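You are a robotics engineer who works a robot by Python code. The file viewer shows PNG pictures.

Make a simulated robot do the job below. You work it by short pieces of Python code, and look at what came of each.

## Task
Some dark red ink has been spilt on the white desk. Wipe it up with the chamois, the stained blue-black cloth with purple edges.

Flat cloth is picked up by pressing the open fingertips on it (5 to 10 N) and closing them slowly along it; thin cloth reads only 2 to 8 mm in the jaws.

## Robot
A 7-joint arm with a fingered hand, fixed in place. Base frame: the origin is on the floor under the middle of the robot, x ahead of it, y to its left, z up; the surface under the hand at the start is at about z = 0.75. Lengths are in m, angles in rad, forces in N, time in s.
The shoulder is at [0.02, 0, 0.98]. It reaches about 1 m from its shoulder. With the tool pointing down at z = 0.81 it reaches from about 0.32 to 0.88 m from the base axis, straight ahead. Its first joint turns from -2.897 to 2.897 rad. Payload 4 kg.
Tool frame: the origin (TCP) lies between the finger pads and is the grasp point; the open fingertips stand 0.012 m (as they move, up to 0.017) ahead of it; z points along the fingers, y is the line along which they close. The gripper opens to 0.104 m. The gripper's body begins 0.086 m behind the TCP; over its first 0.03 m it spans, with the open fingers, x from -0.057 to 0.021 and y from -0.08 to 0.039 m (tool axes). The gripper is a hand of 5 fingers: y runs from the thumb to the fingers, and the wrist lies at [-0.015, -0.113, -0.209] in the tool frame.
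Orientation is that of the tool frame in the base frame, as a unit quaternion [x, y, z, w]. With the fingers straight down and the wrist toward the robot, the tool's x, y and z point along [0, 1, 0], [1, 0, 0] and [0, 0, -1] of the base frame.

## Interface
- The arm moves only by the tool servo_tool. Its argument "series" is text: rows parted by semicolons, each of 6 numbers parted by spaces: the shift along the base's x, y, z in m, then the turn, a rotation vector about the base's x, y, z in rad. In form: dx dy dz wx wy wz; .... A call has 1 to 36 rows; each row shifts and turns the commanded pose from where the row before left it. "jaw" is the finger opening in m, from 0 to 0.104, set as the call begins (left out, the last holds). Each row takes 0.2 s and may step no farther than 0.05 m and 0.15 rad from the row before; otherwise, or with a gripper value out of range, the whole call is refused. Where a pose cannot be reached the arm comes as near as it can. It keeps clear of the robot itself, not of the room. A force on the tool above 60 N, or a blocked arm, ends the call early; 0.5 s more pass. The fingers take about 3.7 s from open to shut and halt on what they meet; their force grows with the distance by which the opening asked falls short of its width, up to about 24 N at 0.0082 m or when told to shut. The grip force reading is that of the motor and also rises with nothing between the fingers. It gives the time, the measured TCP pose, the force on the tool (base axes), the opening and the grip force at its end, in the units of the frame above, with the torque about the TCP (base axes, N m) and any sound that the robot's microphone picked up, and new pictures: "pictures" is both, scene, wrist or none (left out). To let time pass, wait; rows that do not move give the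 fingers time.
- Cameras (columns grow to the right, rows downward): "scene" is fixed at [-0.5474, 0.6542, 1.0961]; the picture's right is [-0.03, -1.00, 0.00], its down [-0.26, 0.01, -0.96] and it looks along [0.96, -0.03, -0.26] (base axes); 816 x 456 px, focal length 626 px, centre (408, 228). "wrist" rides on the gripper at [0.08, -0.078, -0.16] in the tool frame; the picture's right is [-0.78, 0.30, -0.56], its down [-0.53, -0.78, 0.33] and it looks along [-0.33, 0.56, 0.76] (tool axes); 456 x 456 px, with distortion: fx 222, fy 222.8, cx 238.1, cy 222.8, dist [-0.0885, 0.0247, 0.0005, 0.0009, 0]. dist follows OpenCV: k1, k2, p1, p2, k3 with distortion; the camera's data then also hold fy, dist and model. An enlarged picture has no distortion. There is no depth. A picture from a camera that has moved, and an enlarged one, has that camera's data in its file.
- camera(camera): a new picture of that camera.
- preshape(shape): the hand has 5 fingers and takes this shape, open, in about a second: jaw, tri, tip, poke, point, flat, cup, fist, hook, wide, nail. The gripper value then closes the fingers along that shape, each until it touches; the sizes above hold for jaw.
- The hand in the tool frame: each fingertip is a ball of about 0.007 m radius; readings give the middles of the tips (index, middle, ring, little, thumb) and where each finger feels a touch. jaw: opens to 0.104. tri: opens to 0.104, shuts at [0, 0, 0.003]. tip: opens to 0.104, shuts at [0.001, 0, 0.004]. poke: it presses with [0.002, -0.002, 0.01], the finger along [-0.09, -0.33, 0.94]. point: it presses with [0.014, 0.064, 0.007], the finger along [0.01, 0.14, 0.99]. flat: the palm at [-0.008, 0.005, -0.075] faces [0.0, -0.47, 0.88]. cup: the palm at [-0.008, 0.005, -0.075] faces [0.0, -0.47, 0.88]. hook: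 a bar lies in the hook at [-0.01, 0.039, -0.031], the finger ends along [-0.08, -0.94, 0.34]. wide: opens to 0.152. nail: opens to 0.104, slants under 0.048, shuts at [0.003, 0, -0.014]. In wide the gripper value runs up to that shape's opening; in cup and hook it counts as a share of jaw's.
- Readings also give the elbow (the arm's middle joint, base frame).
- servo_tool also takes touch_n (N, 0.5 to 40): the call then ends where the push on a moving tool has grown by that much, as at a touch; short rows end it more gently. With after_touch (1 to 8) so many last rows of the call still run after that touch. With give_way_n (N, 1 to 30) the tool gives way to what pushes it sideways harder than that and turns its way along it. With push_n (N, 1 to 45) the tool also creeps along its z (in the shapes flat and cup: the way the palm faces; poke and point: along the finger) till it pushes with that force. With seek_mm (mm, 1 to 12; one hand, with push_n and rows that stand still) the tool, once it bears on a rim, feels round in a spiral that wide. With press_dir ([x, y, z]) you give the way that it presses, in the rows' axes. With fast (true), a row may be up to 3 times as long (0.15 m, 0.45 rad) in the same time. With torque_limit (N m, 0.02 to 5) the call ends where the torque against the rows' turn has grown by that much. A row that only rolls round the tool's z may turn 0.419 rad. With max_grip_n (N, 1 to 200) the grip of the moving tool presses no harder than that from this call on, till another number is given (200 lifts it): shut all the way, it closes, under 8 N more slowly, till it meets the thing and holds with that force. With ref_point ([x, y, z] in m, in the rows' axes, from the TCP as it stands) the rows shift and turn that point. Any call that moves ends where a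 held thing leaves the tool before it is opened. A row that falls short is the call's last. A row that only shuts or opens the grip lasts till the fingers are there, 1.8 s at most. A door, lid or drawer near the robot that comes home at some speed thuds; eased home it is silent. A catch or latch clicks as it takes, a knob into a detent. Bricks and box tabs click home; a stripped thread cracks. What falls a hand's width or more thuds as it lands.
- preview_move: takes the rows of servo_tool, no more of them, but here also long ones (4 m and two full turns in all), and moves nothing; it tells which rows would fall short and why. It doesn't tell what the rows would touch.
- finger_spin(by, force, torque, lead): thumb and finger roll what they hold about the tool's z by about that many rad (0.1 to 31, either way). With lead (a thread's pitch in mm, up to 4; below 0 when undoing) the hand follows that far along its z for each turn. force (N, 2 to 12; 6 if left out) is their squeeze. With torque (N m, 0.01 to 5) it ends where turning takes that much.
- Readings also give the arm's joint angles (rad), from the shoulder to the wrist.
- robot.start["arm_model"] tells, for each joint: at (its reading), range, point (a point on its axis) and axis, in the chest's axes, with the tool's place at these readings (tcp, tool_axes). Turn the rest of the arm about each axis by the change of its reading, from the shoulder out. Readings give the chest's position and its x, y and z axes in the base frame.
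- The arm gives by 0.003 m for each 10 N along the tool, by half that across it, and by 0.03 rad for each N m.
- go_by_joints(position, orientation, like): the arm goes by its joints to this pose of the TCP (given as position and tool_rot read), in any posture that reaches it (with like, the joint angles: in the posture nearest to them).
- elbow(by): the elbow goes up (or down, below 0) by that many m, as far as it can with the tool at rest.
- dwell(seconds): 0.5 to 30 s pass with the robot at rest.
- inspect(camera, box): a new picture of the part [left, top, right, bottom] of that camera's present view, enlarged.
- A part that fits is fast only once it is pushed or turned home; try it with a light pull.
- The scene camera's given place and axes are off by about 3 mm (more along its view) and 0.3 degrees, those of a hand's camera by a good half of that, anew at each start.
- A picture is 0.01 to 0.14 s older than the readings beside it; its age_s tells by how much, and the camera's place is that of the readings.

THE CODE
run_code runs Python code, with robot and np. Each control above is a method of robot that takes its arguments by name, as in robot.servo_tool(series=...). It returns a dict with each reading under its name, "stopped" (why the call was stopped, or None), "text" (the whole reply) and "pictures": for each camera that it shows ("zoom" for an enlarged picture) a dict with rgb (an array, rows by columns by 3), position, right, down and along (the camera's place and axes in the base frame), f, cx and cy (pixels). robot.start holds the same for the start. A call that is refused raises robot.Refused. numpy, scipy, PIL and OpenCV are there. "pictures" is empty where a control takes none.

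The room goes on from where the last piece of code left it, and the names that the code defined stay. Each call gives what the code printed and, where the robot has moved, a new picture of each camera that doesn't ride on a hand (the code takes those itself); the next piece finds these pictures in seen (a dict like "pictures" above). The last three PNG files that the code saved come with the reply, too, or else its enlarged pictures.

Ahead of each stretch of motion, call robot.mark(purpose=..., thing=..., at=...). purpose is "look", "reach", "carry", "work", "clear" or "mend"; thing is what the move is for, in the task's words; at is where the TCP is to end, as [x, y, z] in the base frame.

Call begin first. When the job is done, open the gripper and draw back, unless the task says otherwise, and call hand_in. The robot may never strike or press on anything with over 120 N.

Request:
begin()

```text
The code runs in /workdir/runs/start0.
time: 0.0
position: [0.3059, 0.392, 0.9125]
tool_rot: [0.708, 0.707, 0.0, -0.001]
ft_force: [0.1, -0.7, -0.4]
moment: [0.01, 0.03, 0.03]
opening: 0.1036
finger_force: 0.2
shape: jaw
fingertips: [[0.0061, 0.0584, 0.0028], [-0.0103, 0.0589, 0.0051], [-0.0281, 0.0595, 0.0], [-0.0431, 0.0571, -0.0189], [-0.0005, -0.059, 0.0027]]
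joint angles: [-1.152, 0.288, -0.01, 1.911, -0.827, 0.833, 1.682]
elbow: [0.0627, 0.099, 1.3423]
chest position: [-0.0005, -0.0003, 0.9794]
chest axes: [[1.0, 0.0, 0.0], [0.0, 1.0, 0.0], [0.0, 0.0, 1.0]]
at 0 s; pictures: scene
```

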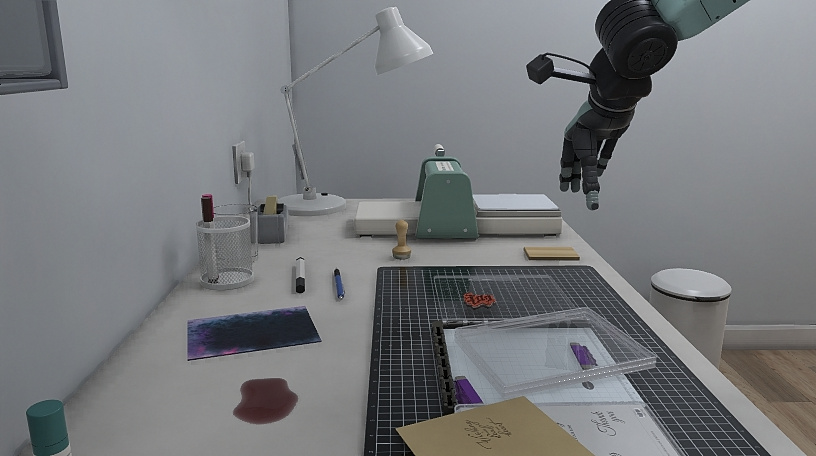

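```python
from PIL import Image
print(robot.start.keys())
print(robot.start['arm_model'])
s=robot.camera(camera='scene'); w=robot.camera(camera='wrist')
print(w['text'])
S=s['pictures']['scene']; W=w['pictures']['wrist']
for p in (S,W):
    print({k:v for k,v in p.items() if k!='rgb'})
z=robot.inspect(camera='scene',box=[160,280,380,440])
Z=z['pictures']['zoom']
print({k:v for k,v in Z.items() if k!='rgb'},Z['rgb'].shape)
Image.fromarray(Z['rgb']).save('z.png')
Image.fromarray(W['rgb']).resize((912,912)).save('w.png')
Image.fromarray(S['rgb']).resize((1632,912),Image.LANCZOS).save('s.png')
```

```text
dict_keys(['stopped', 'text', 'time', 'position', 'tool_rot', 'ft_force', 'moment', 'opening', 'finger_force', 'shape', 'fingertips', 'joint angles', 'elbow', 'chest position', 'chest axes', 'pictures', 'arm_model'])
{'at': [-1.15192, 0.2878, -0.01082, 1.91026, -0.82729, 0.83322, 1.68285], 'range': [[-2.86234, 2.86234], [-1.46608, 2.05949], [-2.56563, 2.56563], [0.03491, 2.6529], [-2.86234, 2.86234], [-2.00713, 2.00713], [-3.00197, 3.00197]], 'point': [[0.02, 0.0, -0.19], [0.02, 0.0, 0.0], [0.0332, 0.0296, 0.1093], [0.0639, 0.0985, 0.3644], [0.105, 0.188, 0.293], [0.1926, 0.378, 0.1413], [0.2347, 0.378, 0.0854]], 'axis': [[0.0, 0.0, -1.0], [-0.9136, 0.4067, 0.0], [0.1154, 0.2593, 0.9589], [-0.9093, 0.4162, -0.0031], [0.3386, 0.7354, -0.587], [-0.7937, -0.1118, -0.598], [0.6018, -0.0001, -0.7987]], 'slides': [False, False, False, False, False, False, False], 'tcp': [0.306, 0.393, -0.0679], 'tool_axes': [[0.0, 1.0, -0.0001], [1.0, 0.0, 0.0], [0.0, -0.0001, -1.0]]}
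taken
{'position': array([-0.5474,  0.6542,  1.0961]), 'right': array([-0.026 , -0.9997,  0.    ]), 'down': array([-0.2641,  0.0069, -0.9645]), 'along': array([ 0.9641, -0.025 , -0.2642]), 'f': 626.4, 'cx': 408.0, 'cy': 228.0, 'age_s': 0.114}
{'position': array([0.2277, 0.4741, 1.0721]), 'right': array([ 0.2975, -0.7763,  0.5557]), 'down': array([-0.7765, -0.5354, -0.3323]), 'along': array([ 0.5555, -0.3328, -0.762 ]), 'f': 222.0, 'cx': 238.1, 'cy': 222.8, 'fy': 222.8, 'dist': array([-0.0885,  0.0247,  0.0005,  0.0009,  0.    ]), 'model': 'radial', 'age_s': 0.088}
{'position': array([-0.5474,  0.6542,  1.0961]), 'right': array([-0.026 , -0.9997,  0.    ]), 'down': array([-0.2641,  0.0069, -0.9645]), 'along': array([ 0.9641, -0.025 , -0.2642]), 'f': 1785.3, 'cx': 801.3, 'cy': -148.2, 'age_s': 0.114} (456, 816, 3)
at 0 s; pictures: z.png, w.png, s.png
```

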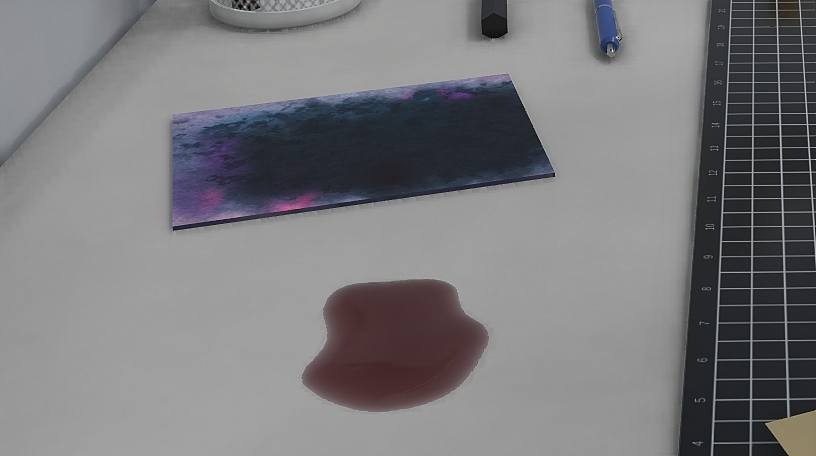

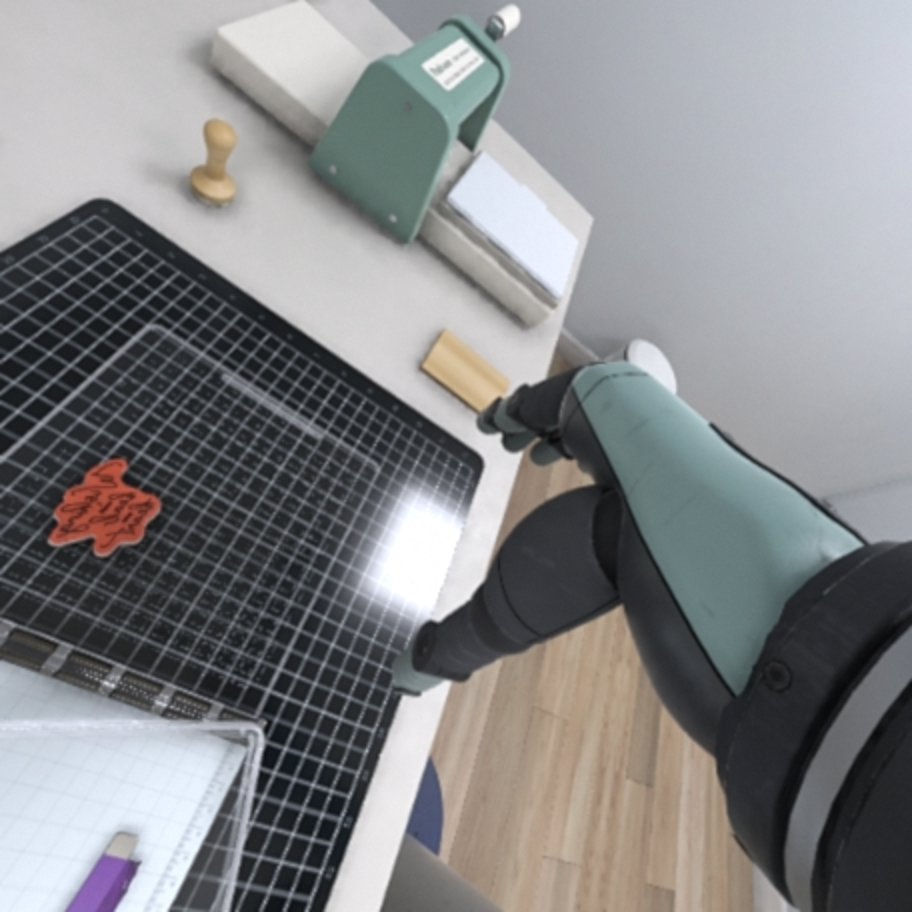

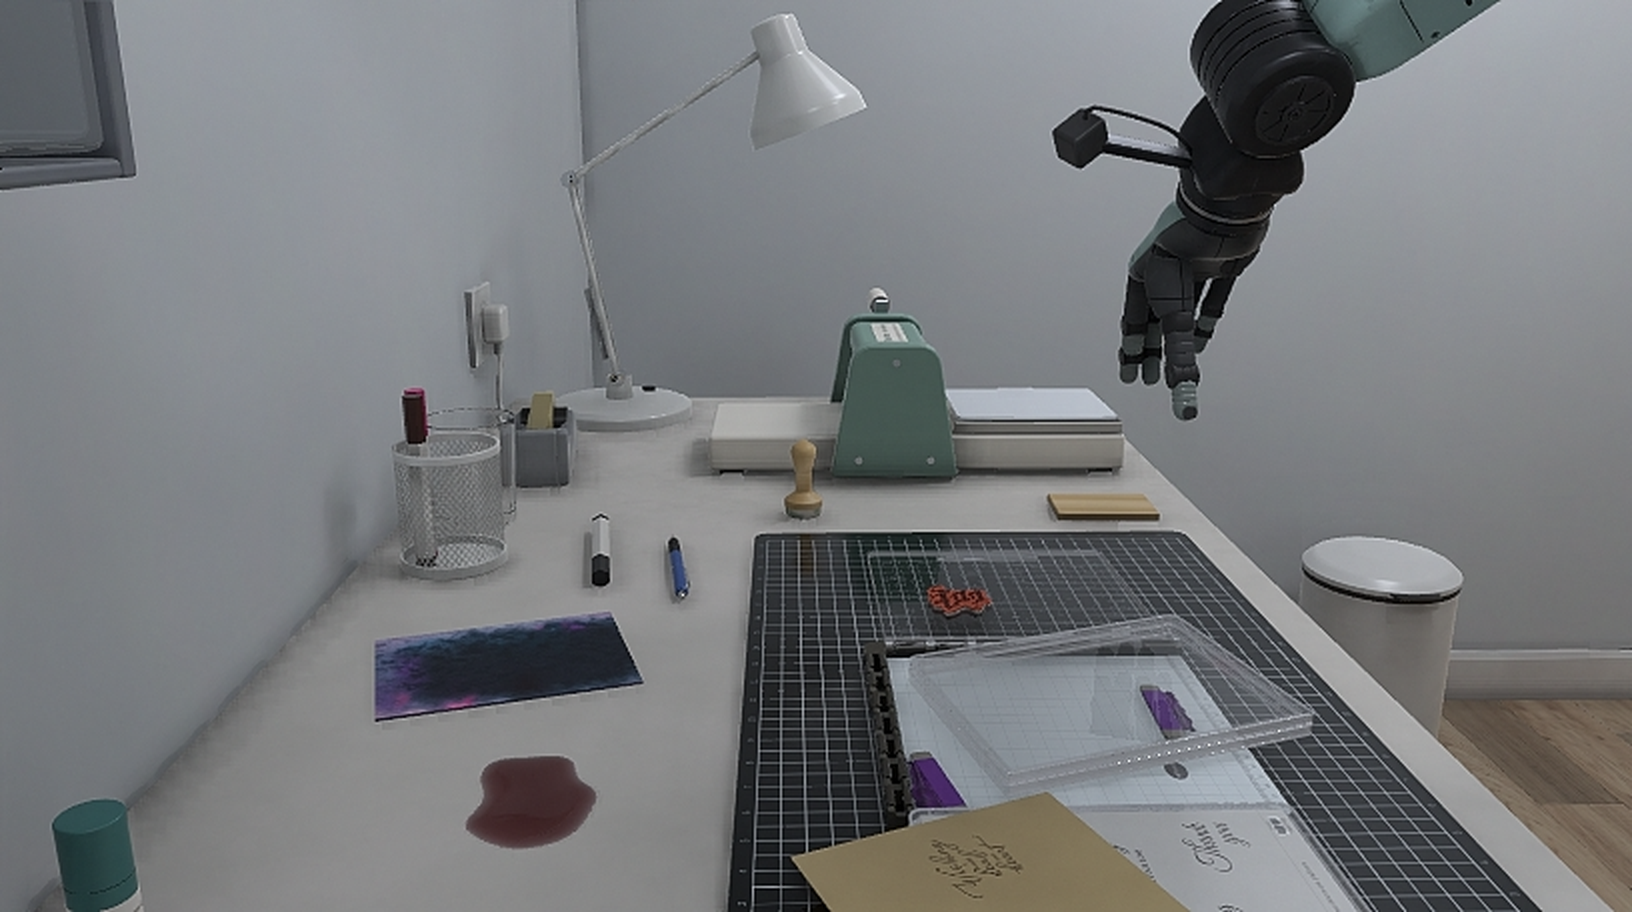

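```python
import cv2
from scipy.spatial.transform import Rotation as R
np.set_printoptions(precision=4,suppress=True)
def ray(P,u,v):
    if 'dist' in P:
        K=np.array([[P['f'],0,P['cx']],[0,P['fy'],P['cy']],[0,0,1]])
        x,y=cv2.undistortPoints(np.array([[[u,v]]],float),K,np.array(P['dist']))[0,0]
    else:
        x,y=(u-P['cx'])/P['f'],(v-P['cy'])/P['f']
    d=P['along']+x*P['right']+y*P['down']
    return d/np.linalg.norm(d)
def onz(P,u,v,z=0.75):
    d=ray(P,u,v); return P['position']+d*(z-P['position'][2])/d[2]
def proj(P,X):
    d=np.array(X)-P['position']; c=np.array([d@P['right'],d@P['down'],d@P['along']])
    if 'dist' in P:
        K=np.array([[P['f'],0,P['cx']],[0,P['fy'],P['cy']],[0,0,1]])
        return cv2.projectPoints(c[None],np.zeros(3),np.zeros(3),K,np.array(P['dist']))[0][0,0]
    return np.array([P['cx']+P['f']*c[0]/c[2],P['cy']+P['f']*c[1]/c[2]])
def tri(obs):
    A=np.zeros((3,3));b=np.zeros(3)
    for P,u,v in obs:
        d=ray(P,u,v);M=np.eye(3)-np.outer(d,d);A+=M;b+=M@P['position']
    X=np.linalg.solve(A,b)
    return X,[np.round(proj(P,X)-[u,v],1) for P,u,v in obs]
print('cloth');C=[onz(Z,*p,0.753) for p in [(173,114),(509,73),(555,173),(173,226)]]
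for c in C: print(c)
print([np.linalg.norm(C[i]-C[(i+1)%4]) for i in range(4)],np.mean(C,0))
print('ink')
for p in [(302,378),(325,305),(345,285),(445,279),(489,335),(460,387),(380,411),(330,402)]: print(onz(Z,*p))
for n,p in dict(mat1=(756,535),mat2=(728,910),mat3=(1185,533),cup=(455,580),cupL=(400,565),cupR=(510,560),marker=(600,586),pen=(682,600),wall1=(360,570),wall2=(130,800),stamp=(803,518),edge=(1450,750)).items():
    print(n,onz(S,p[0]/2,p[1]/2))
for zz in (0.82,0.85,0.88): print('glue top',onz(S,45,408,zz))
print(tri([(S,756/2,534/2),(W,100/2,195/2)]))
print(tri([(S,1187/2,532/2),(W,487/2,460/2)]))
print(tri([(S,803/2,440/2),(W,219/2,123/2)]))
print(tri([(S,958/2,599/2),(W,105/2,510/2)]))
```

```text
cloth
[0.2426 0.9313 0.753 ]
[0.2892 0.779  0.753 ]
[0.1739 0.7437 0.753 ]
[0.1279 0.8957 0.753 ]
[np.float64(0.15936188149960356), np.float64(0.12065256591451438), np.float64(0.15882135668825978), np.float64(0.12009437964837538)] [0.2084 0.8374 0.753 ]
ink
[0.0164 0.8161 0.75  ]
[0.0672 0.8197 0.75  ]
[0.0824 0.8155 0.75  ]
[0.0861 0.7774 0.75  ]
[0.0438 0.7542 0.75  ]
[0.0092 0.7594 0.75  ]
[-0.005   0.7844  0.75  ]
[0.001  0.8028 0.75  ]
mat1 [0.4628 0.679  0.75  ]
mat2 [-0.0567  0.6811  0.75  ]
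mat3 [0.4586 0.3129 0.75  ]
cup [0.3624 0.908  0.75  ]
cupL [0.3969 0.96   0.75  ]
cupR [0.4062 0.8751 0.75  ]
marker [0.3468 0.7949 0.75  ]
pen [0.3168 0.7305 0.75  ]
wall1 [0.3863 0.988  0.75  ]
wall2 [0.0452 0.9972 0.75  ]
stamp [0.5081 0.6384 0.75  ]
edge [0.0798 0.2808 0.75  ]
glue top [-0.0867  0.9379  0.82  ]
glue top [-0.1368  0.9071  0.85  ]
glue top [-0.1868  0.8763  0.88  ]
(array([0.4496, 0.6798, 0.7565]), [array([-0.8, -0.6]), array([0.7, 1.2])])
(array([0.4547, 0.3153, 0.7516]), [array([-1.7,  0.4]), array([1.2, 0.8])])
(array([0.5138, 0.6391, 0.821 ]), [array([-0.6, -0.6]), array([0.5, 1.2])])
(array([0.2673, 0.5358, 0.7692]), [array([-1.4, -0.4]), array([1.4, 1.3])])
at 0 s; pictures: none, as the robot has not moved
```

```python
def fmt(rows): return '; '.join(' '.join(f'{v:.5f}' for v in r) for r in rows)
p0=np.array(robot.start['position'])
for yaw in (80,90,100,107):
    for tgt in ([0.208,0.837],[0.212,0.825]):
        rows=[[tgt[0]-p0[0],tgt[1]-p0[1],0.82-p0[2],0,0,np.radians(yaw)],[0,0,-0.062,0,0,0],[0,0,0.09,0,0,0],[0.04-tgt[0],0.787-tgt[1],-0.09,0,0,0],[-0.07,0.04,0,0,0,0]]
        print(yaw,tgt,robot.preview_move(series=fmt(rows))['text'])
z=robot.inspect(camera='scene',box=[180,295,330,375]);Image.fromarray(z['pictures']['zoom']['rgb']).save('z.png')
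z=robot.inspect(camera='scene',box=[200,365,336,441]);Z0=z['pictures']['zoom'];Image.fromarray(Z0['rgb']).save('z2.png')
z=robot.inspect(camera='scene',box=[0,230,404,456]);Zw0=z['pictures']['zoom'];Image.fromarray(Zw0['rgb']).save('z3.png')
print(tri([(S,1172/2,618/2),(W,258/2,728/2)]))
```

```text
80 [0.208, 0.837] every row is in reach
fingertips at the last pose, as now bent (base frame): [[-0.026, 0.886, 0.755], [-0.009, 0.884, 0.754], [0.008, 0.881, 0.758], [0.022, 0.877, 0.777], [-0.04, 0.77, 0.756]]
80 [0.212, 0.825] every row is in reach
fingertips at the last pose, as now bent (base frame): [[-0.026, 0.886, 0.755], [-0.009, 0.884, 0.754], [0.008, 0.881, 0.758], [0.022, 0.877, 0.777], [-0.04, 0.77, 0.756]]
90 [0.208, 0.837] every row is in reach
fingertips at the last pose, as now bent (base frame): [[-0.036, 0.886, 0.755], [-0.019, 0.887, 0.754], [-0.002, 0.887, 0.758], [0.013, 0.885, 0.777], [-0.03, 0.769, 0.756]]
90 [0.212, 0.825] every row is in reach
fingertips at the last pose, as now bent (base frame): [[-0.036, 0.886, 0.755], [-0.019, 0.887, 0.754], [-0.002, 0.887, 0.758], [0.013, 0.885, 0.777], [-0.03, 0.769, 0.756]]
100 [0.208, 0.837] would fall short: row 3 (row 3: joint 4 at its end (1 is at the shoulder); short by 0.047 m and 0.0 rad; another posture of the arm reaches the last pose)
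fingertips at the last pose, as now bent (base frame): [[-0.046, 0.884, 0.755], [-0.029, 0.888, 0.754], [-0.013, 0.891, 0.758], [0.003, 0.892, 0.777], [-0.02, 0.77, 0.756]]
100 [0.212, 0.825] every row is in reach
fingertips at the last pose, as now bent (base frame): [[-0.046, 0.884, 0.755], [-0.029, 0.888, 0.754], [-0.013, 0.891, 0.758], [0.003, 0.892, 0.777], [-0.02, 0.77, 0.756]]
107 [0.208, 0.837] would fall short: row 1, 2, 3 (row 1: joint 4 at its end (1 is at the shoulder); short by 0.01 m and 0.035 rad; another posture of the arm reaches the last pose)
fingertips at the last pose, as now bent (base frame): [[-0.053, 0.882, 0.755], [-0.037, 0.888, 0.754], [-0.02, 0.893, 0.758], [-0.005, 0.895, 0.777], [-0.013, 0.772, 0.756]]
107 [0.212, 0.825] would fall short: row 3 (row 3: joint 4 at its end (1 is at the shoulder); short by 0.045 m and 0.0 rad; another posture of the arm reaches the last pose)
fingertips at the last pose, as now bent (base frame): [[-0.053, 0.882, 0.755], [-0.037, 0.888, 0.754], [-0.02, 0.893, 0.758], [-0.005, 0.895, 0.777], [-0.013, 0.772, 0.756]]
(array([0.2004, 0.4063, 0.7806]), [array([-1.5,  0.2]), array([1.4, 1.1])])
at 0 s; pictures: scene, z.png, z2.png, z3.png
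```

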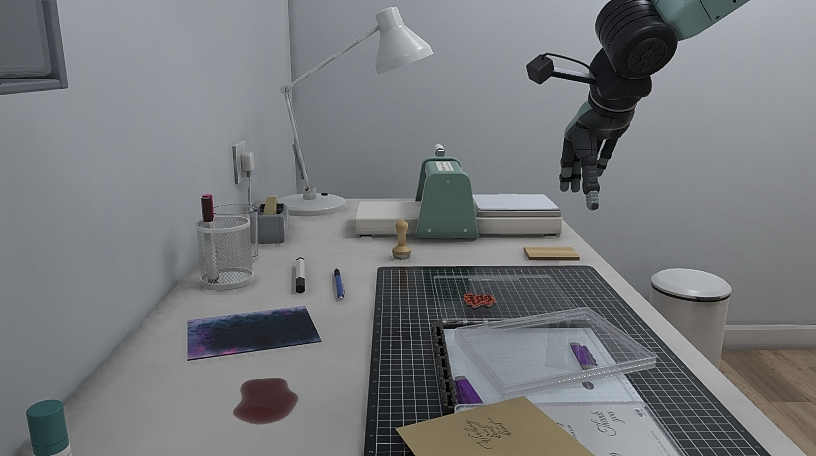

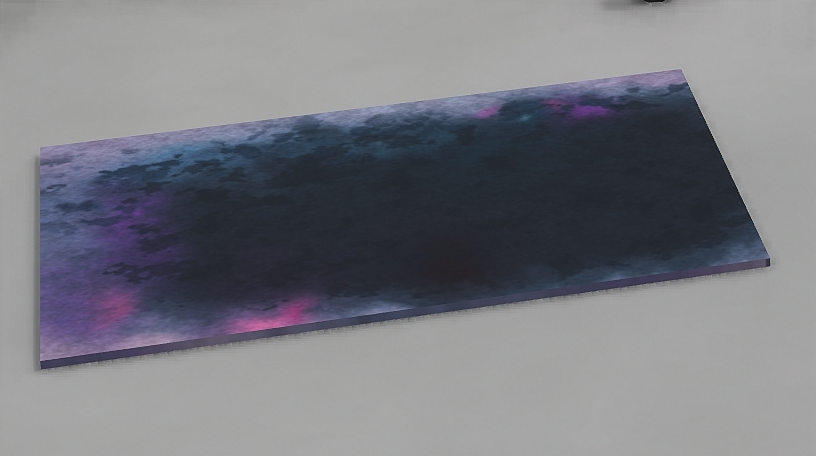

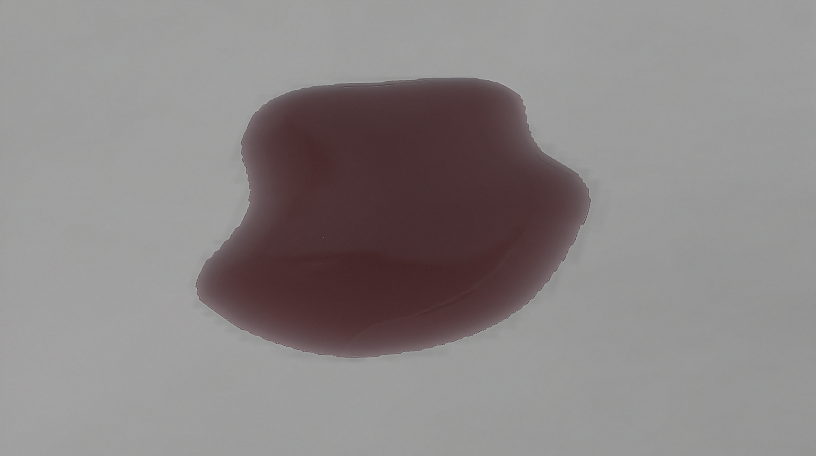

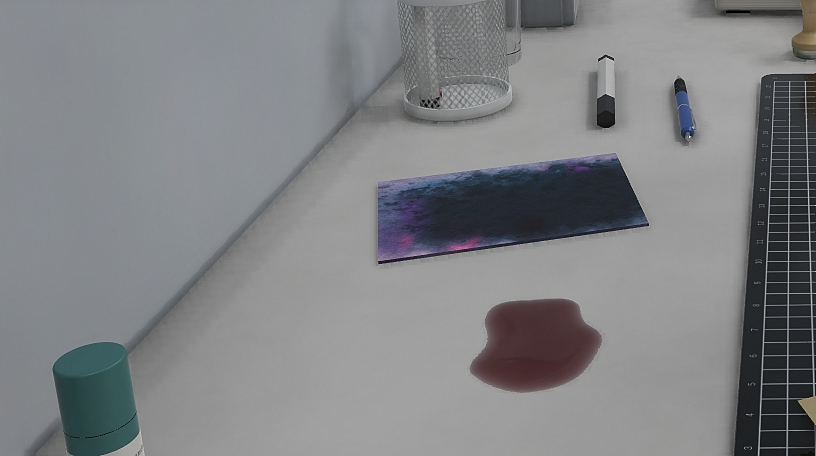

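```python
def ease(n,ramp=3):
    v=np.minimum(np.minimum(np.arange(1,n+1),np.arange(n,0,-1))/(ramp+1),1.0)
    return np.r_[0,np.cumsum(v)/v.sum()]
def bez(pts,n,ramp=3):
    from math import comb
    pts=np.array(pts,float);k=len(pts)-1;t=np.linspace(0,1,400)
    B=sum(comb(k,i)*((1-t)**(k-i)*t**i)[:,None]*pts[i] for i in range(k+1))
    L=np.r_[0,np.cumsum(np.linalg.norm(np.diff(B,axis=0),axis=1))];s=ease(n,ramp)
    return np.stack([np.interp(s*L[-1],L,B[:,j]) for j in range(3)],1),s
def rows_for(pts,n,rot=(0,0,0),ramp=3):
    P,s=bez(pts,n,ramp)
    return np.c_[np.diff(P,axis=0),np.diff(s)[:,None]*np.array(rot)]
tgt=np.array([0.209,0.826,0.795])
rows=rows_for([p0,[0.26,0.62,0.92],[0.212,0.815,0.90],tgt],16,(0,0,np.radians(95)))
print(np.linalg.norm(rows[:,:3],axis=1).max(),np.abs(rows[:,5]).max())
pv=robot.preview_move(series=fmt(rows))['text'];print(pv)
if pv.startswith('every row'):
    robot.mark(purpose='reach',thing='chamois',at=[0.209,0.826,0.762])
    r=robot.servo_tool(series=fmt(rows),jaw=0.066,pictures='both')
    print(r['text'])
    W1=r['pictures']['wrist']
    Image.fromarray(W1['rgb']).resize((912,912),Image.LANCZOS).save('w.png')
    z=robot.inspect(camera='scene',box=[130,230,400,381]);Image.fromarray(z['pictures']['zoom']['rgb']).save('z.png')
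```

```text
0.03772108894174941 0.12754329149189342
every row is in reach
fingertips at the last pose, as now bent (base frame): [[0.198, 0.884, 0.792], [0.215, 0.887, 0.791], [0.232, 0.888, 0.795], [0.247, 0.887, 0.814], [0.214, 0.768, 0.793]]
time: 3.7
position: [0.2091, 0.8268, 0.7931]
tool_rot: [-0.042, 0.999, -0.001, 0.002]
ft_force: [-0.3, 0.7, 0.1]
moment: [-0.01, -0.01, 0.03]
opening: 0.0665
finger_force: 0.1
shape: jaw
fingertips: [[0.0061, 0.0398, 0.0047], [-0.011, 0.04, 0.0037], [-0.0275, 0.0408, 0.0005], [-0.0433, 0.0435, -0.0123], [0.0003, -0.041, 0.0032]]
joint angles: [-1.147, 1.403, 0.784, 0.384, -0.586, 0.84, -0.321]
elbow: [0.1726, 0.3405, 1.0439]
joints allow a turn about the tool's z of: [1.047, -0.175]
chest position: [-0.0005, -0.0003, 0.9794]
chest axes: [[1.0, 0.0, 0.0], [0.0, 1.0, 0.0], [0.0, 0.0, 1.0]]
at 4 s; pictures: scene, w.png, z.png
```

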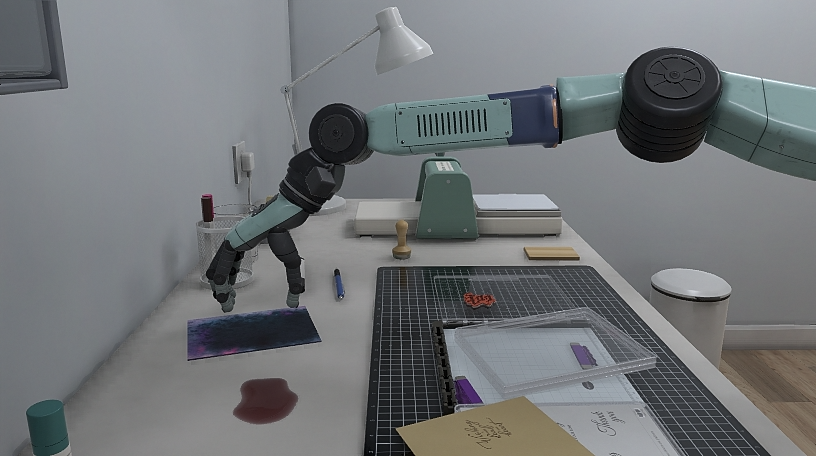

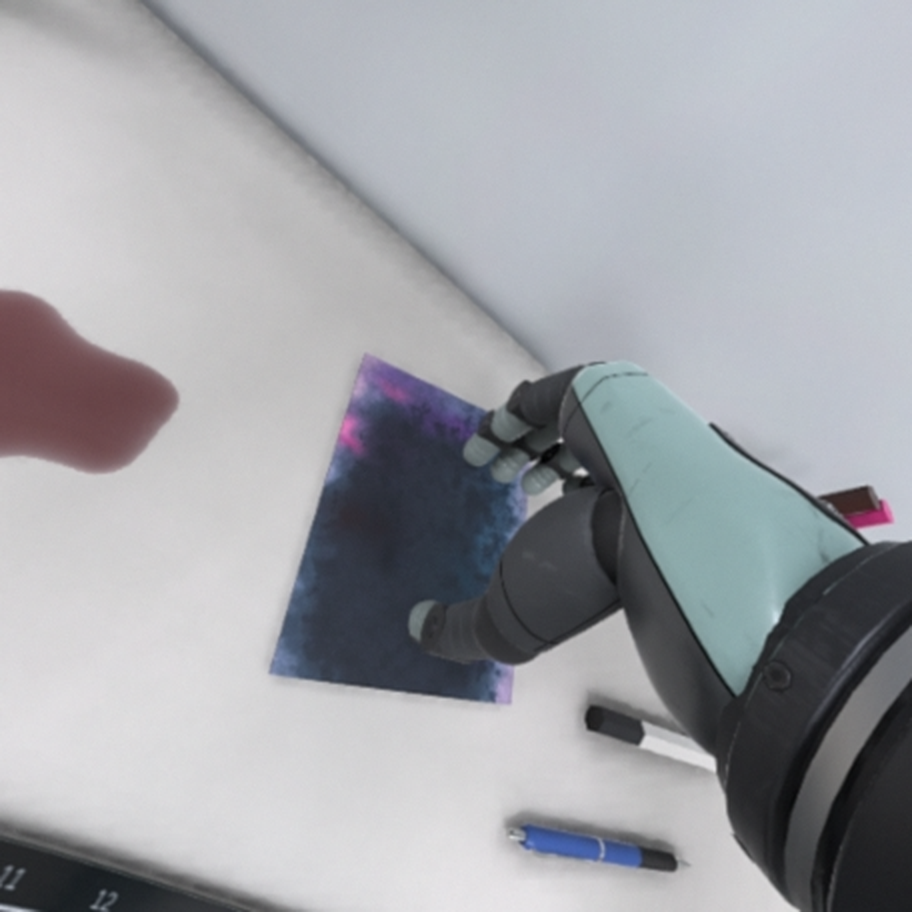

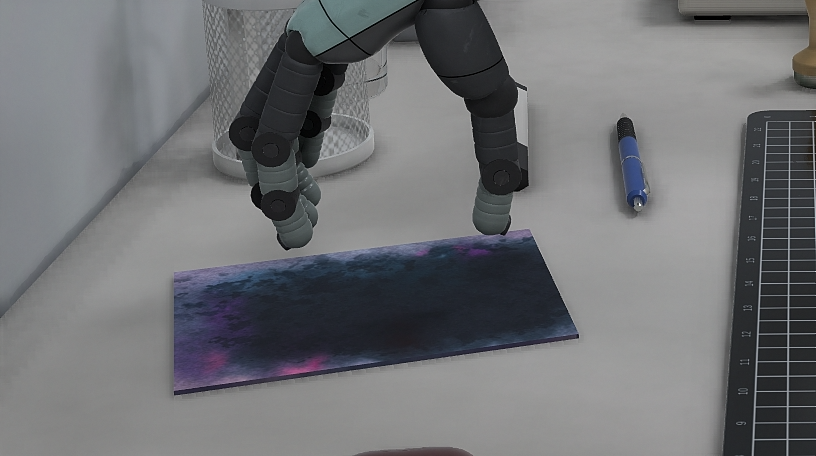

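```python
for a,b in [((173,226),(365,353)),((555,173),(270,673)),((509,73),(511,704))]:
    print(tri([(Z,*a),(W1,b[0]/2,b[1]/2)]), onz(W1,b[0]/2,b[1]/2,0.752))
for b in [(178,398),(100,472),(20,291)]: print(onz(W1,b[0]/2,b[1]/2))
print(robot.preview_move(series='-0.004 0.004 -0.033 0 0 0; 0 0 0.04 0 0 0;-0.16 -0.04 0 0 0 0')['text'])
```

```text
(array([0.1288, 0.8974, 0.7537]), [array([-3.9, -2.3]), array([-1.1,  1.2])]) [0.1288 0.901  0.752 ]
(array([0.1763, 0.7458, 0.7517]), [array([-4.3,  0.4]), array([-1.1,  2.4])]) [0.176  0.7476 0.752 ]
(array([0.2912, 0.7811, 0.7523]), [array([-3.8, -0.1]), array([-0.6,  1.8])]) [0.2914 0.783  0.752 ]
[0.0798 0.8198 0.75  ]
[0.0798 0.7782 0.75  ]
[0.0098 0.8185 0.75  ]
every row is in reach
fingertips at the last pose, as now bent (base frame): [[0.036, 0.83, 0.798], [0.052, 0.832, 0.798], [0.068, 0.834, 0.802], [0.084, 0.837, 0.814], [0.049, 0.75, 0.799]]
at 4 s; pictures: scene
```

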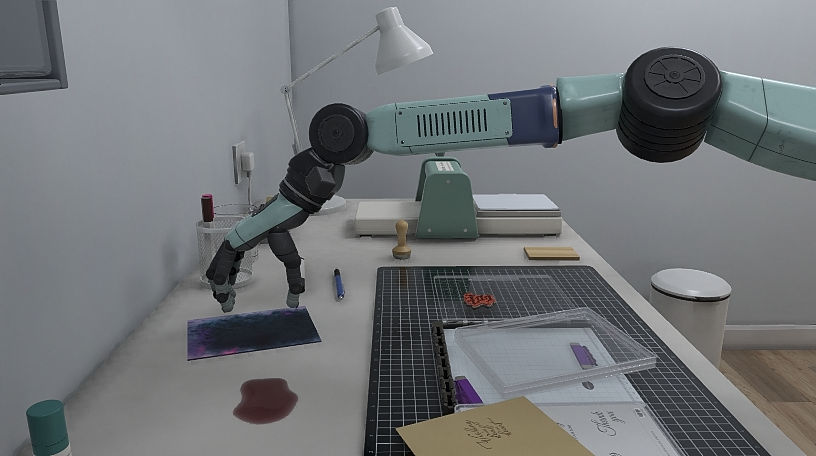

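```python
robot.mark(purpose='reach',thing='chamois',at=[0.205,0.832,0.763])
rows=[[-0.001,0.00125,-0.0045,0,0,0]]*4+[[0,0,-0.004,0,0,0]]+[[0,0,-0.002,0,0,0]]*7
r=robot.servo_tool(series=fmt(rows),touch_n=3)
print(r['text'])
def zoom(box,name='z.png',cam='scene'):
    z=robot.inspect(camera=cam,box=box)['pictures']['zoom'];Image.fromarray(z['rgb']).save(name);return z
def wrist(name='w.png'):
    w=robot.camera(camera='wrist')['pictures']['wrist'];Image.fromarray(w['rgb']).resize((912,912),Image.LANCZOS).save(name);return w
_=zoom([160,270,350,376])
```

```text
time: 6.8
position: [0.2057, 0.8322, 0.7643]
tool_rot: [-0.041, 0.999, 0.0, 0.002]
ft_force: [0.2, -0.7, 1.5]
moment: [0.06, -0.05, 0.03]
opening: 0.0659
finger_force: 0.1
shape: jaw
fingertips: [[0.0061, 0.0398, 0.0047], [-0.011, 0.04, 0.0037], [-0.0275, 0.0408, 0.0005], [-0.0433, 0.0435, -0.0123], [0.0003, -0.041, 0.0032]]
joint angles: [-1.18, 1.47, 0.778, 0.312, -0.578, 0.827, -0.346]
elbow: [0.1632, 0.3496, 1.0194]
joints allow a turn about the tool's z of: [1.047, -0.175]
chest position: [-0.0005, -0.0004, 0.9794]
chest axes: [[1.0, 0.0, 0.0], [0.0, 1.0, 0.0001], [0.0, -0.0001, 1.0]]
stopped in row 12: the force on the tool changed by as much as was asked; the commanded pose now lies on the row's line, as far along as the tool got
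at 7 s; pictures: scene, z.png
```

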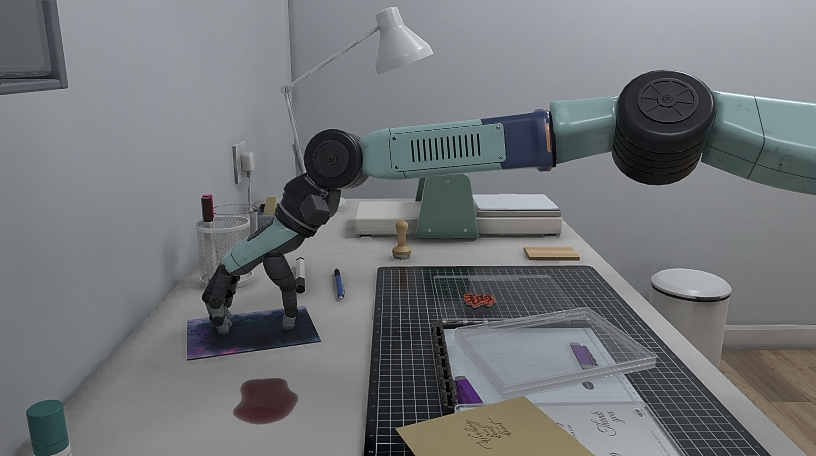

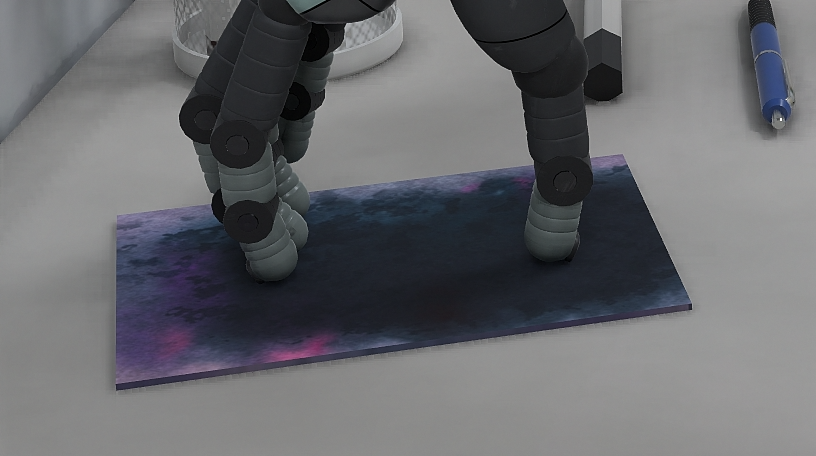

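```python
Z6=[0,0,0,0,0,0]
r=robot.servo_tool(series=fmt([Z6]*4),push_n=8)
print(r['text'])
if r['ft_force'][2]>4.5:
    r=robot.servo_tool(series=fmt([Z6]*14),push_n=7,jaw=0.0)
    print(r['text'])
_=zoom([160,270,350,376]);_=wrist()
```

```text
time: 7.9
position: [0.2044, 0.8333, 0.7629]
tool_rot: [-0.041, 0.999, 0.003, 0.002]
ft_force: [-0.8, -1.4, 8.3]
mean force: [0.01, -0.5, 5.31]
moment: [0.08, -0.04, 0.0]
opening: 0.0662
finger_force: 0.0
shape: jaw
fingertips: [[0.0061, 0.0398, 0.0047], [-0.0121, 0.0389, 0.0044], [-0.0275, 0.0408, 0.0005], [-0.0433, 0.0435, -0.0123], [0.0001, -0.0421, 0.0028]]
joint angles: [-1.175, 1.464, 0.777, 0.332, -0.579, 0.812, -0.339]
elbow: [0.1671, 0.3489, 1.0229]
joints allow a turn about the tool's z of: [1.047, -0.175]
chest position: [-0.0006, -0.0005, 0.9794]
chest axes: [[1.0, 0.0, 0.0001], [0.0, 1.0, 0.0003], [-0.0001, -0.0003, 1.0]]
time: 14.1
position: [0.2057, 0.833, 0.7617]
tool_rot: [-0.041, 0.999, 0.001, 0.002]
ft_force: [0.3, -0.3, 7.2]
mean force: [0.29, -1.17, 7.0]
moment: [-0.06, -0.01, 0.03]
opening: 0.0
finger_force: 24.1
shape: jaw
fingertips: [[0.0066, -0.0012, 0.0031], [-0.0113, -0.0037, 0.0017], [-0.0273, 0.0005, 0.0001], [-0.0428, 0.0021, -0.0114], [-0.0006, -0.0147, 0.001]]
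joint angles: [-1.178, 1.47, 0.775, 0.319, -0.576, 0.822, -0.342]
elbow: [0.1663, 0.35, 1.0233]
joints allow a turn about the tool's z of: [1.047, -0.175]
chest position: [-0.0005, -0.0005, 0.9794]
chest axes: [[1.0, 0.0, 0.0], [0.0, 1.0, 0.0002], [0.0, -0.0002, 1.0]]
at 14 s; pictures: scene, z.png, w.png
```

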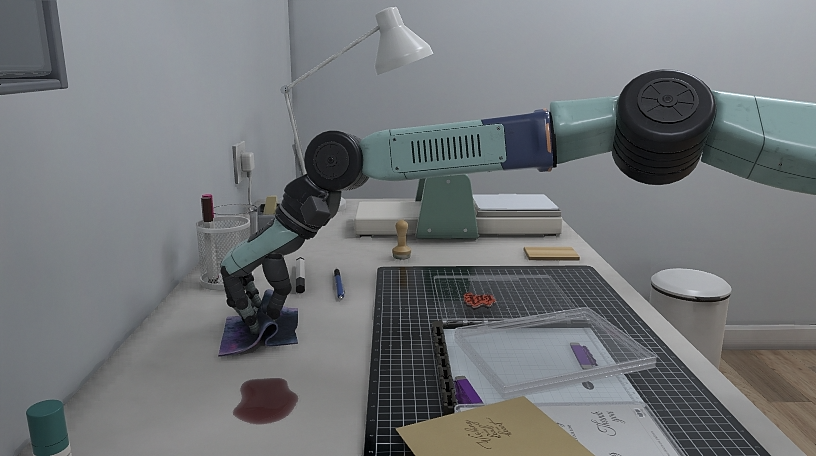

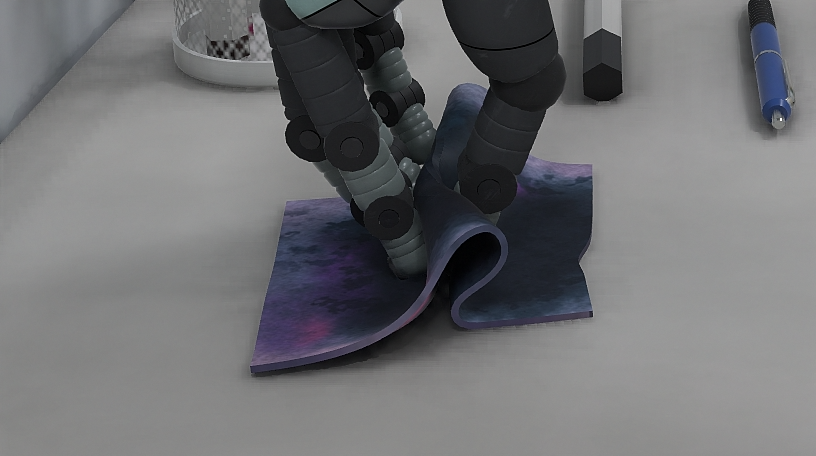

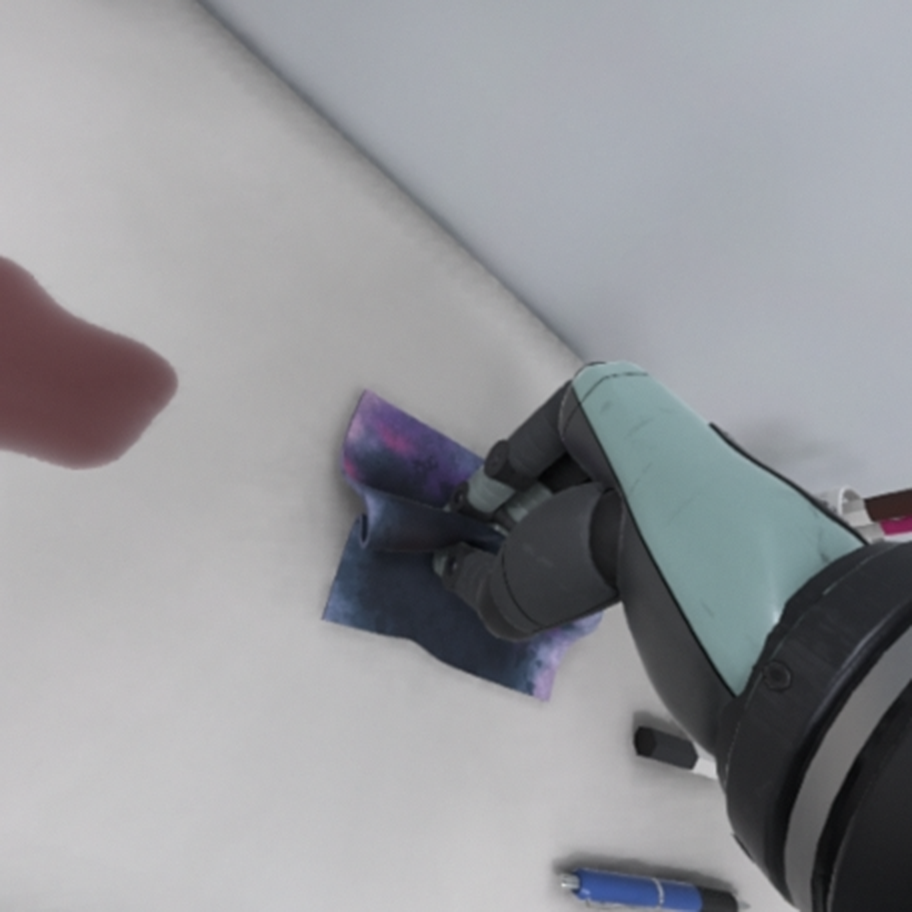

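```python
p=np.array(r['position']);zz=p[2]
rows=rows_for([p,[0.18,0.805,zz],[0.15,0.796,zz],[0.11,0.796,zz]],14,(0,0,0),ramp=2)
robot.mark(purpose='work',thing='dark red ink',at=[0.11,0.796,0.762])
r=robot.servo_tool(series=fmt(rows),push_n=5)
print(r['text'])
_=zoom([150,300,400,440]);_=wrist()
```

```text
time: 17.5
position: [0.1107, 0.7969, 0.7617]
tool_rot: [-0.041, 0.999, 0.001, 0.003]
ft_force: [2.0, 0.7, 3.5]
moment: [-0.02, -0.02, 0.03]
opening: 0.0
finger_force: 23.5
shape: jaw
fingertips: [[0.007, -0.001, 0.003], [-0.0113, -0.0037, 0.0017], [-0.0273, 0.0005, 0.0001], [-0.0428, 0.0021, -0.0114], [0.001, -0.0146, 0.0015]]
joint angles: [-1.166, 1.234, 0.621, 0.845, -0.632, 0.562, -0.002]
elbow: [0.159, 0.3272, 1.1046]
joints allow a turn about the tool's z of: [1.396, -0.698]
chest position: [-0.0005, -0.0004, 0.9794]
chest axes: [[1.0, 0.0, 0.0], [0.0, 1.0, 0.0001], [0.0, -0.0001, 1.0]]
at 17 s; pictures: scene, z.png, w.png
```

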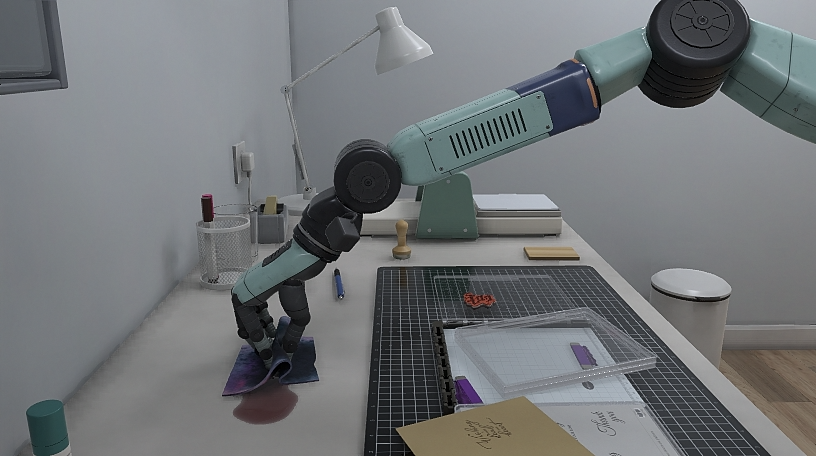

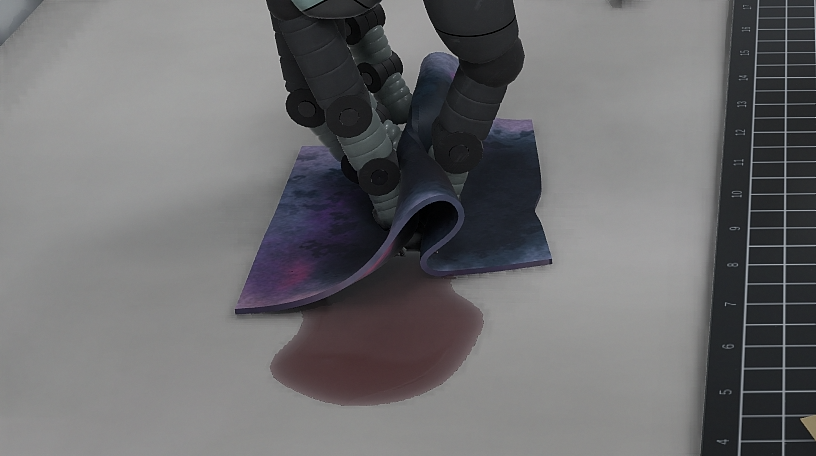

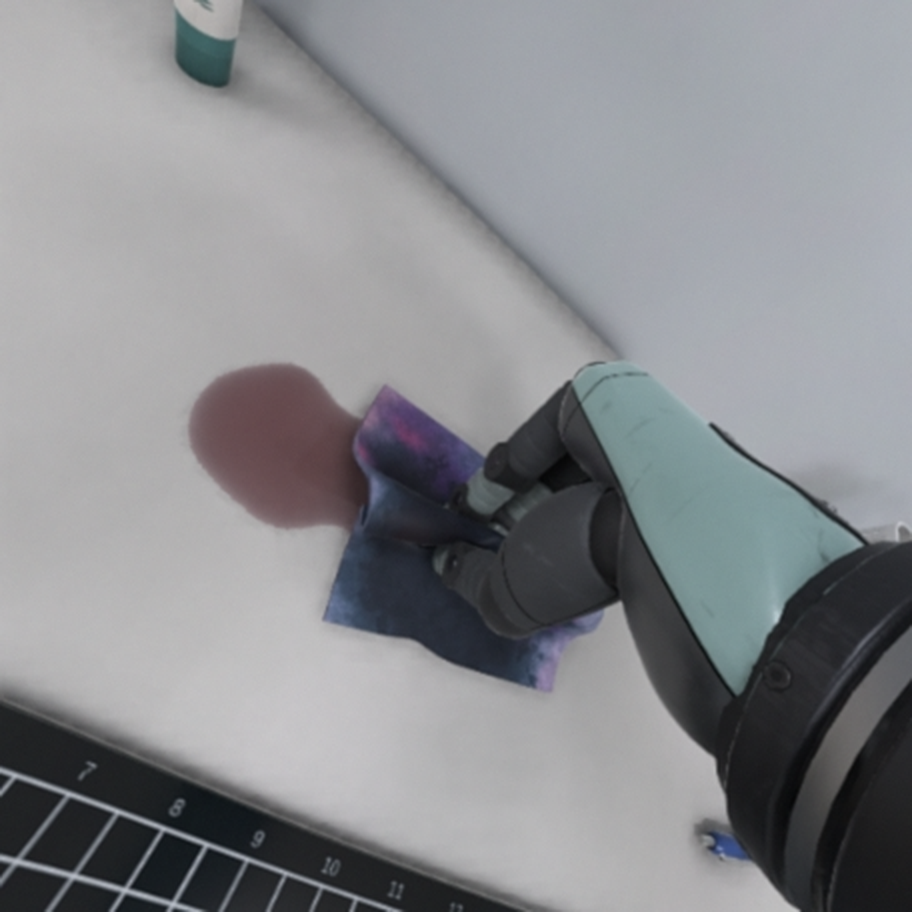

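```python
W2=_
g=onz(W2,205/2,72/2);print('glue',g)
assert g[1]>0.88
p=np.array(r['position']);zz=p[2]
rows=rows_for([p,[-0.02,0.796,zz]],24,(0,0,0),ramp=2)
robot.mark(purpose='work',thing='dark red ink',at=[-0.02,0.796,0.762])
r=robot.servo_tool(series=fmt(rows),push_n=5)
print(r['text'])
_=zoom([140,310,400,456]);W3=wrist()
```

```text
glue [-0.1205  0.9202  0.75  ]
time: 22.6
position: [-0.0196, 0.7953, 0.7621]
tool_rot: [-0.042, 0.999, 0.001, 0.003]
ft_force: [0.6, 0.3, 5.6]
moment: [-0.06, -0.01, -0.02]
opening: 0.0
finger_force: 24.3
shape: jaw
fingertips: [[0.007, -0.001, 0.003], [-0.0113, -0.0037, 0.0017], [-0.0273, 0.0005, 0.0001], [-0.0428, 0.0021, -0.0114], [0.001, -0.0146, 0.0015]]
joint angles: [-1.398, 1.176, 0.469, 0.901, -0.658, 0.517, 0.271]
elbow: [0.0782, 0.3441, 1.1263]
joints allow a turn about the tool's z of: [1.222, -0.873]
chest position: [-0.0005, -0.0004, 0.9794]
chest axes: [[1.0, 0.0, 0.0], [0.0, 1.0, 0.0002], [0.0, -0.0002, 1.0]]
at 23 s; pictures: scene, z.png, w.png
```

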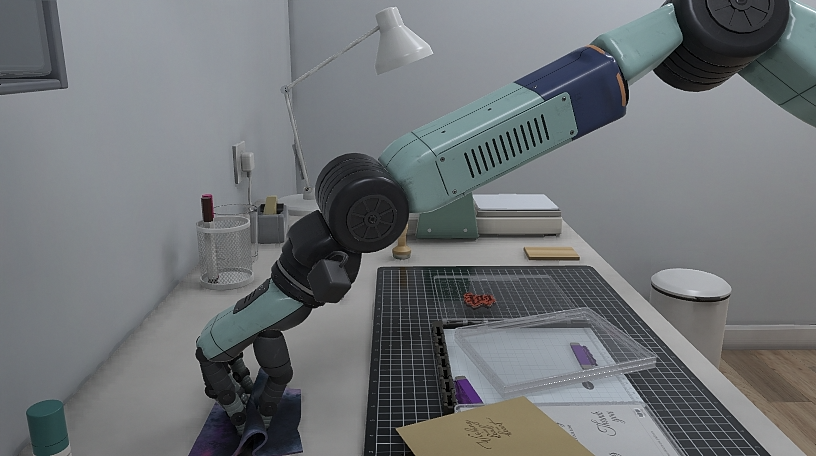

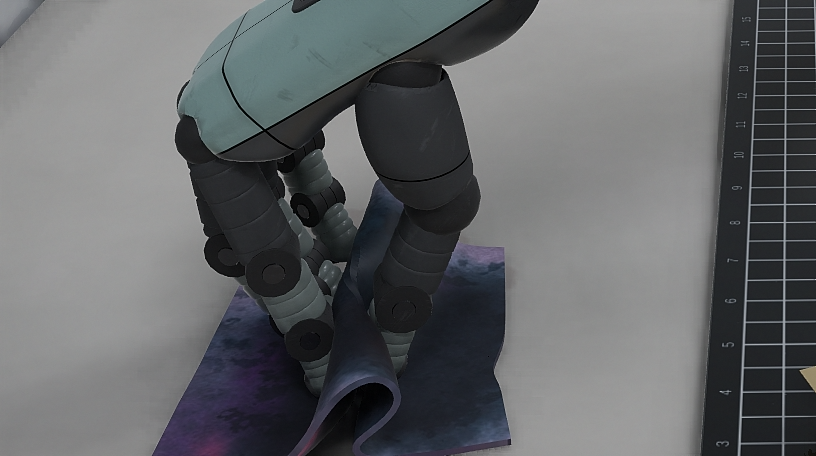

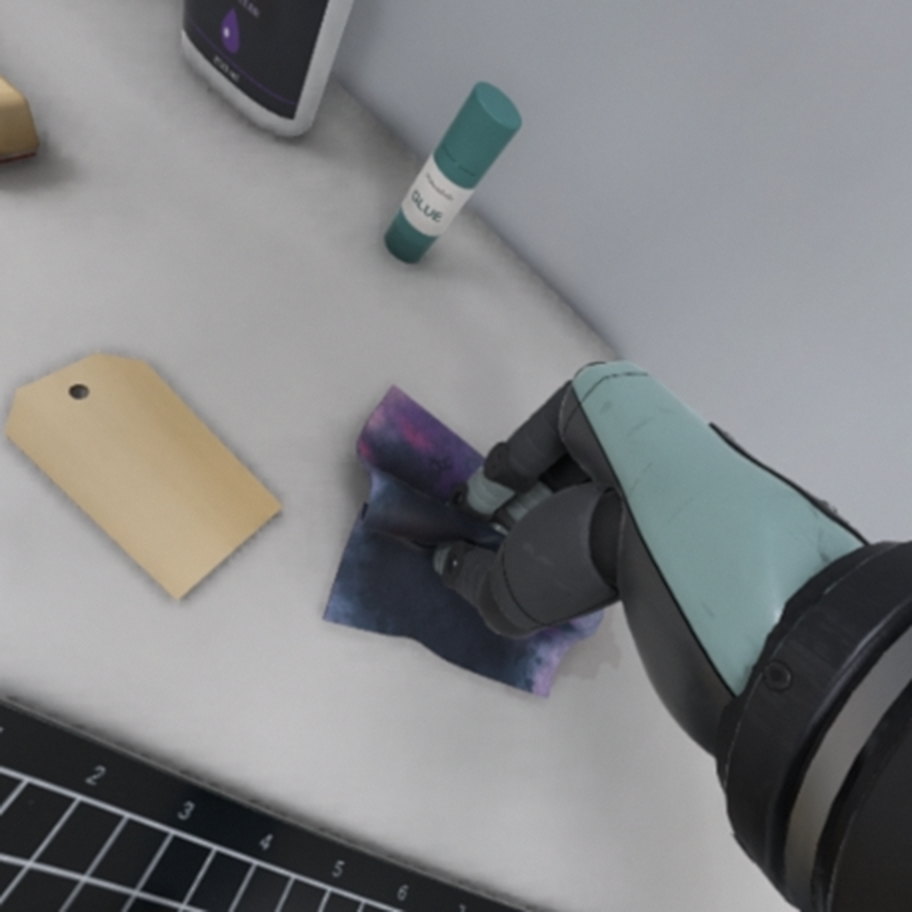

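```python
for b in [(281,509),(178,598),(145,362),(600,675),(618,655),(325,617),(393,386),(548,697)]: print(b,onz(W3,b[0]/2,b[1]/2))
def top(P,x0=-0.12,x1=0.32,y0=0.68,y1=0.96,res=0.0005,z=0.75):
    xs=np.arange(x0,x1,res);ys=np.arange(y1,y0,-res)
    X,Y=np.meshgrid(xs,ys);D=np.stack([X,Y,np.full_like(X,z)],-1)-P['position']
    c=np.stack([D@P['right'],D@P['down'],D@P['along']],-1)
    x=c[...,0]/c[...,2];y=c[...,1]/c[...,2]
    if 'dist' in P:
        k1,k2,p1,p2,k3=P['dist'];r2=x*x+y*y;k=1+k1*r2+k2*r2*r2
        x,y=x*k+2*p1*x*y+p2*(r2+2*x*x),y*k+p1*(r2+2*y*y)+2*p2*x*y
    u=P['cx']+P['f']*x;v=P['cy']+P.get('fy',P['f'])*y
    return cv2.remap(P['rgb'],u.astype('f4'),v.astype('f4'),cv2.INTER_LINEAR)
def enh(im,lo,hi): return np.clip((im.astype(float)-lo)/(hi-lo)*255,0,255).astype('u1')
zw=zoom([240,270,350,380],'zw.png','wrist')
zs=robot.inspect(camera='scene',box=[190,350,340,434])['pictures']['zoom']
Image.fromarray(enh(zs['rgb'],90,175)).save('z.png')
```

```text
(281, 509) [-0.0887  0.762   0.75  ]
(178, 598) [-0.0984  0.7202  0.75  ]
(145, 362) [-0.1578  0.778   0.75  ]
(600, 675) [0.0859 0.7772 0.75  ]
(618, 655) [0.0961 0.7921 0.75  ]
(325, 617) [-0.0537  0.7379  0.75  ]
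(393, 386) [-0.0811  0.8387  0.75  ]
(548, 697) [0.0562 0.7546 0.75  ]
at 23 s; pictures: zw.png, z.png
```

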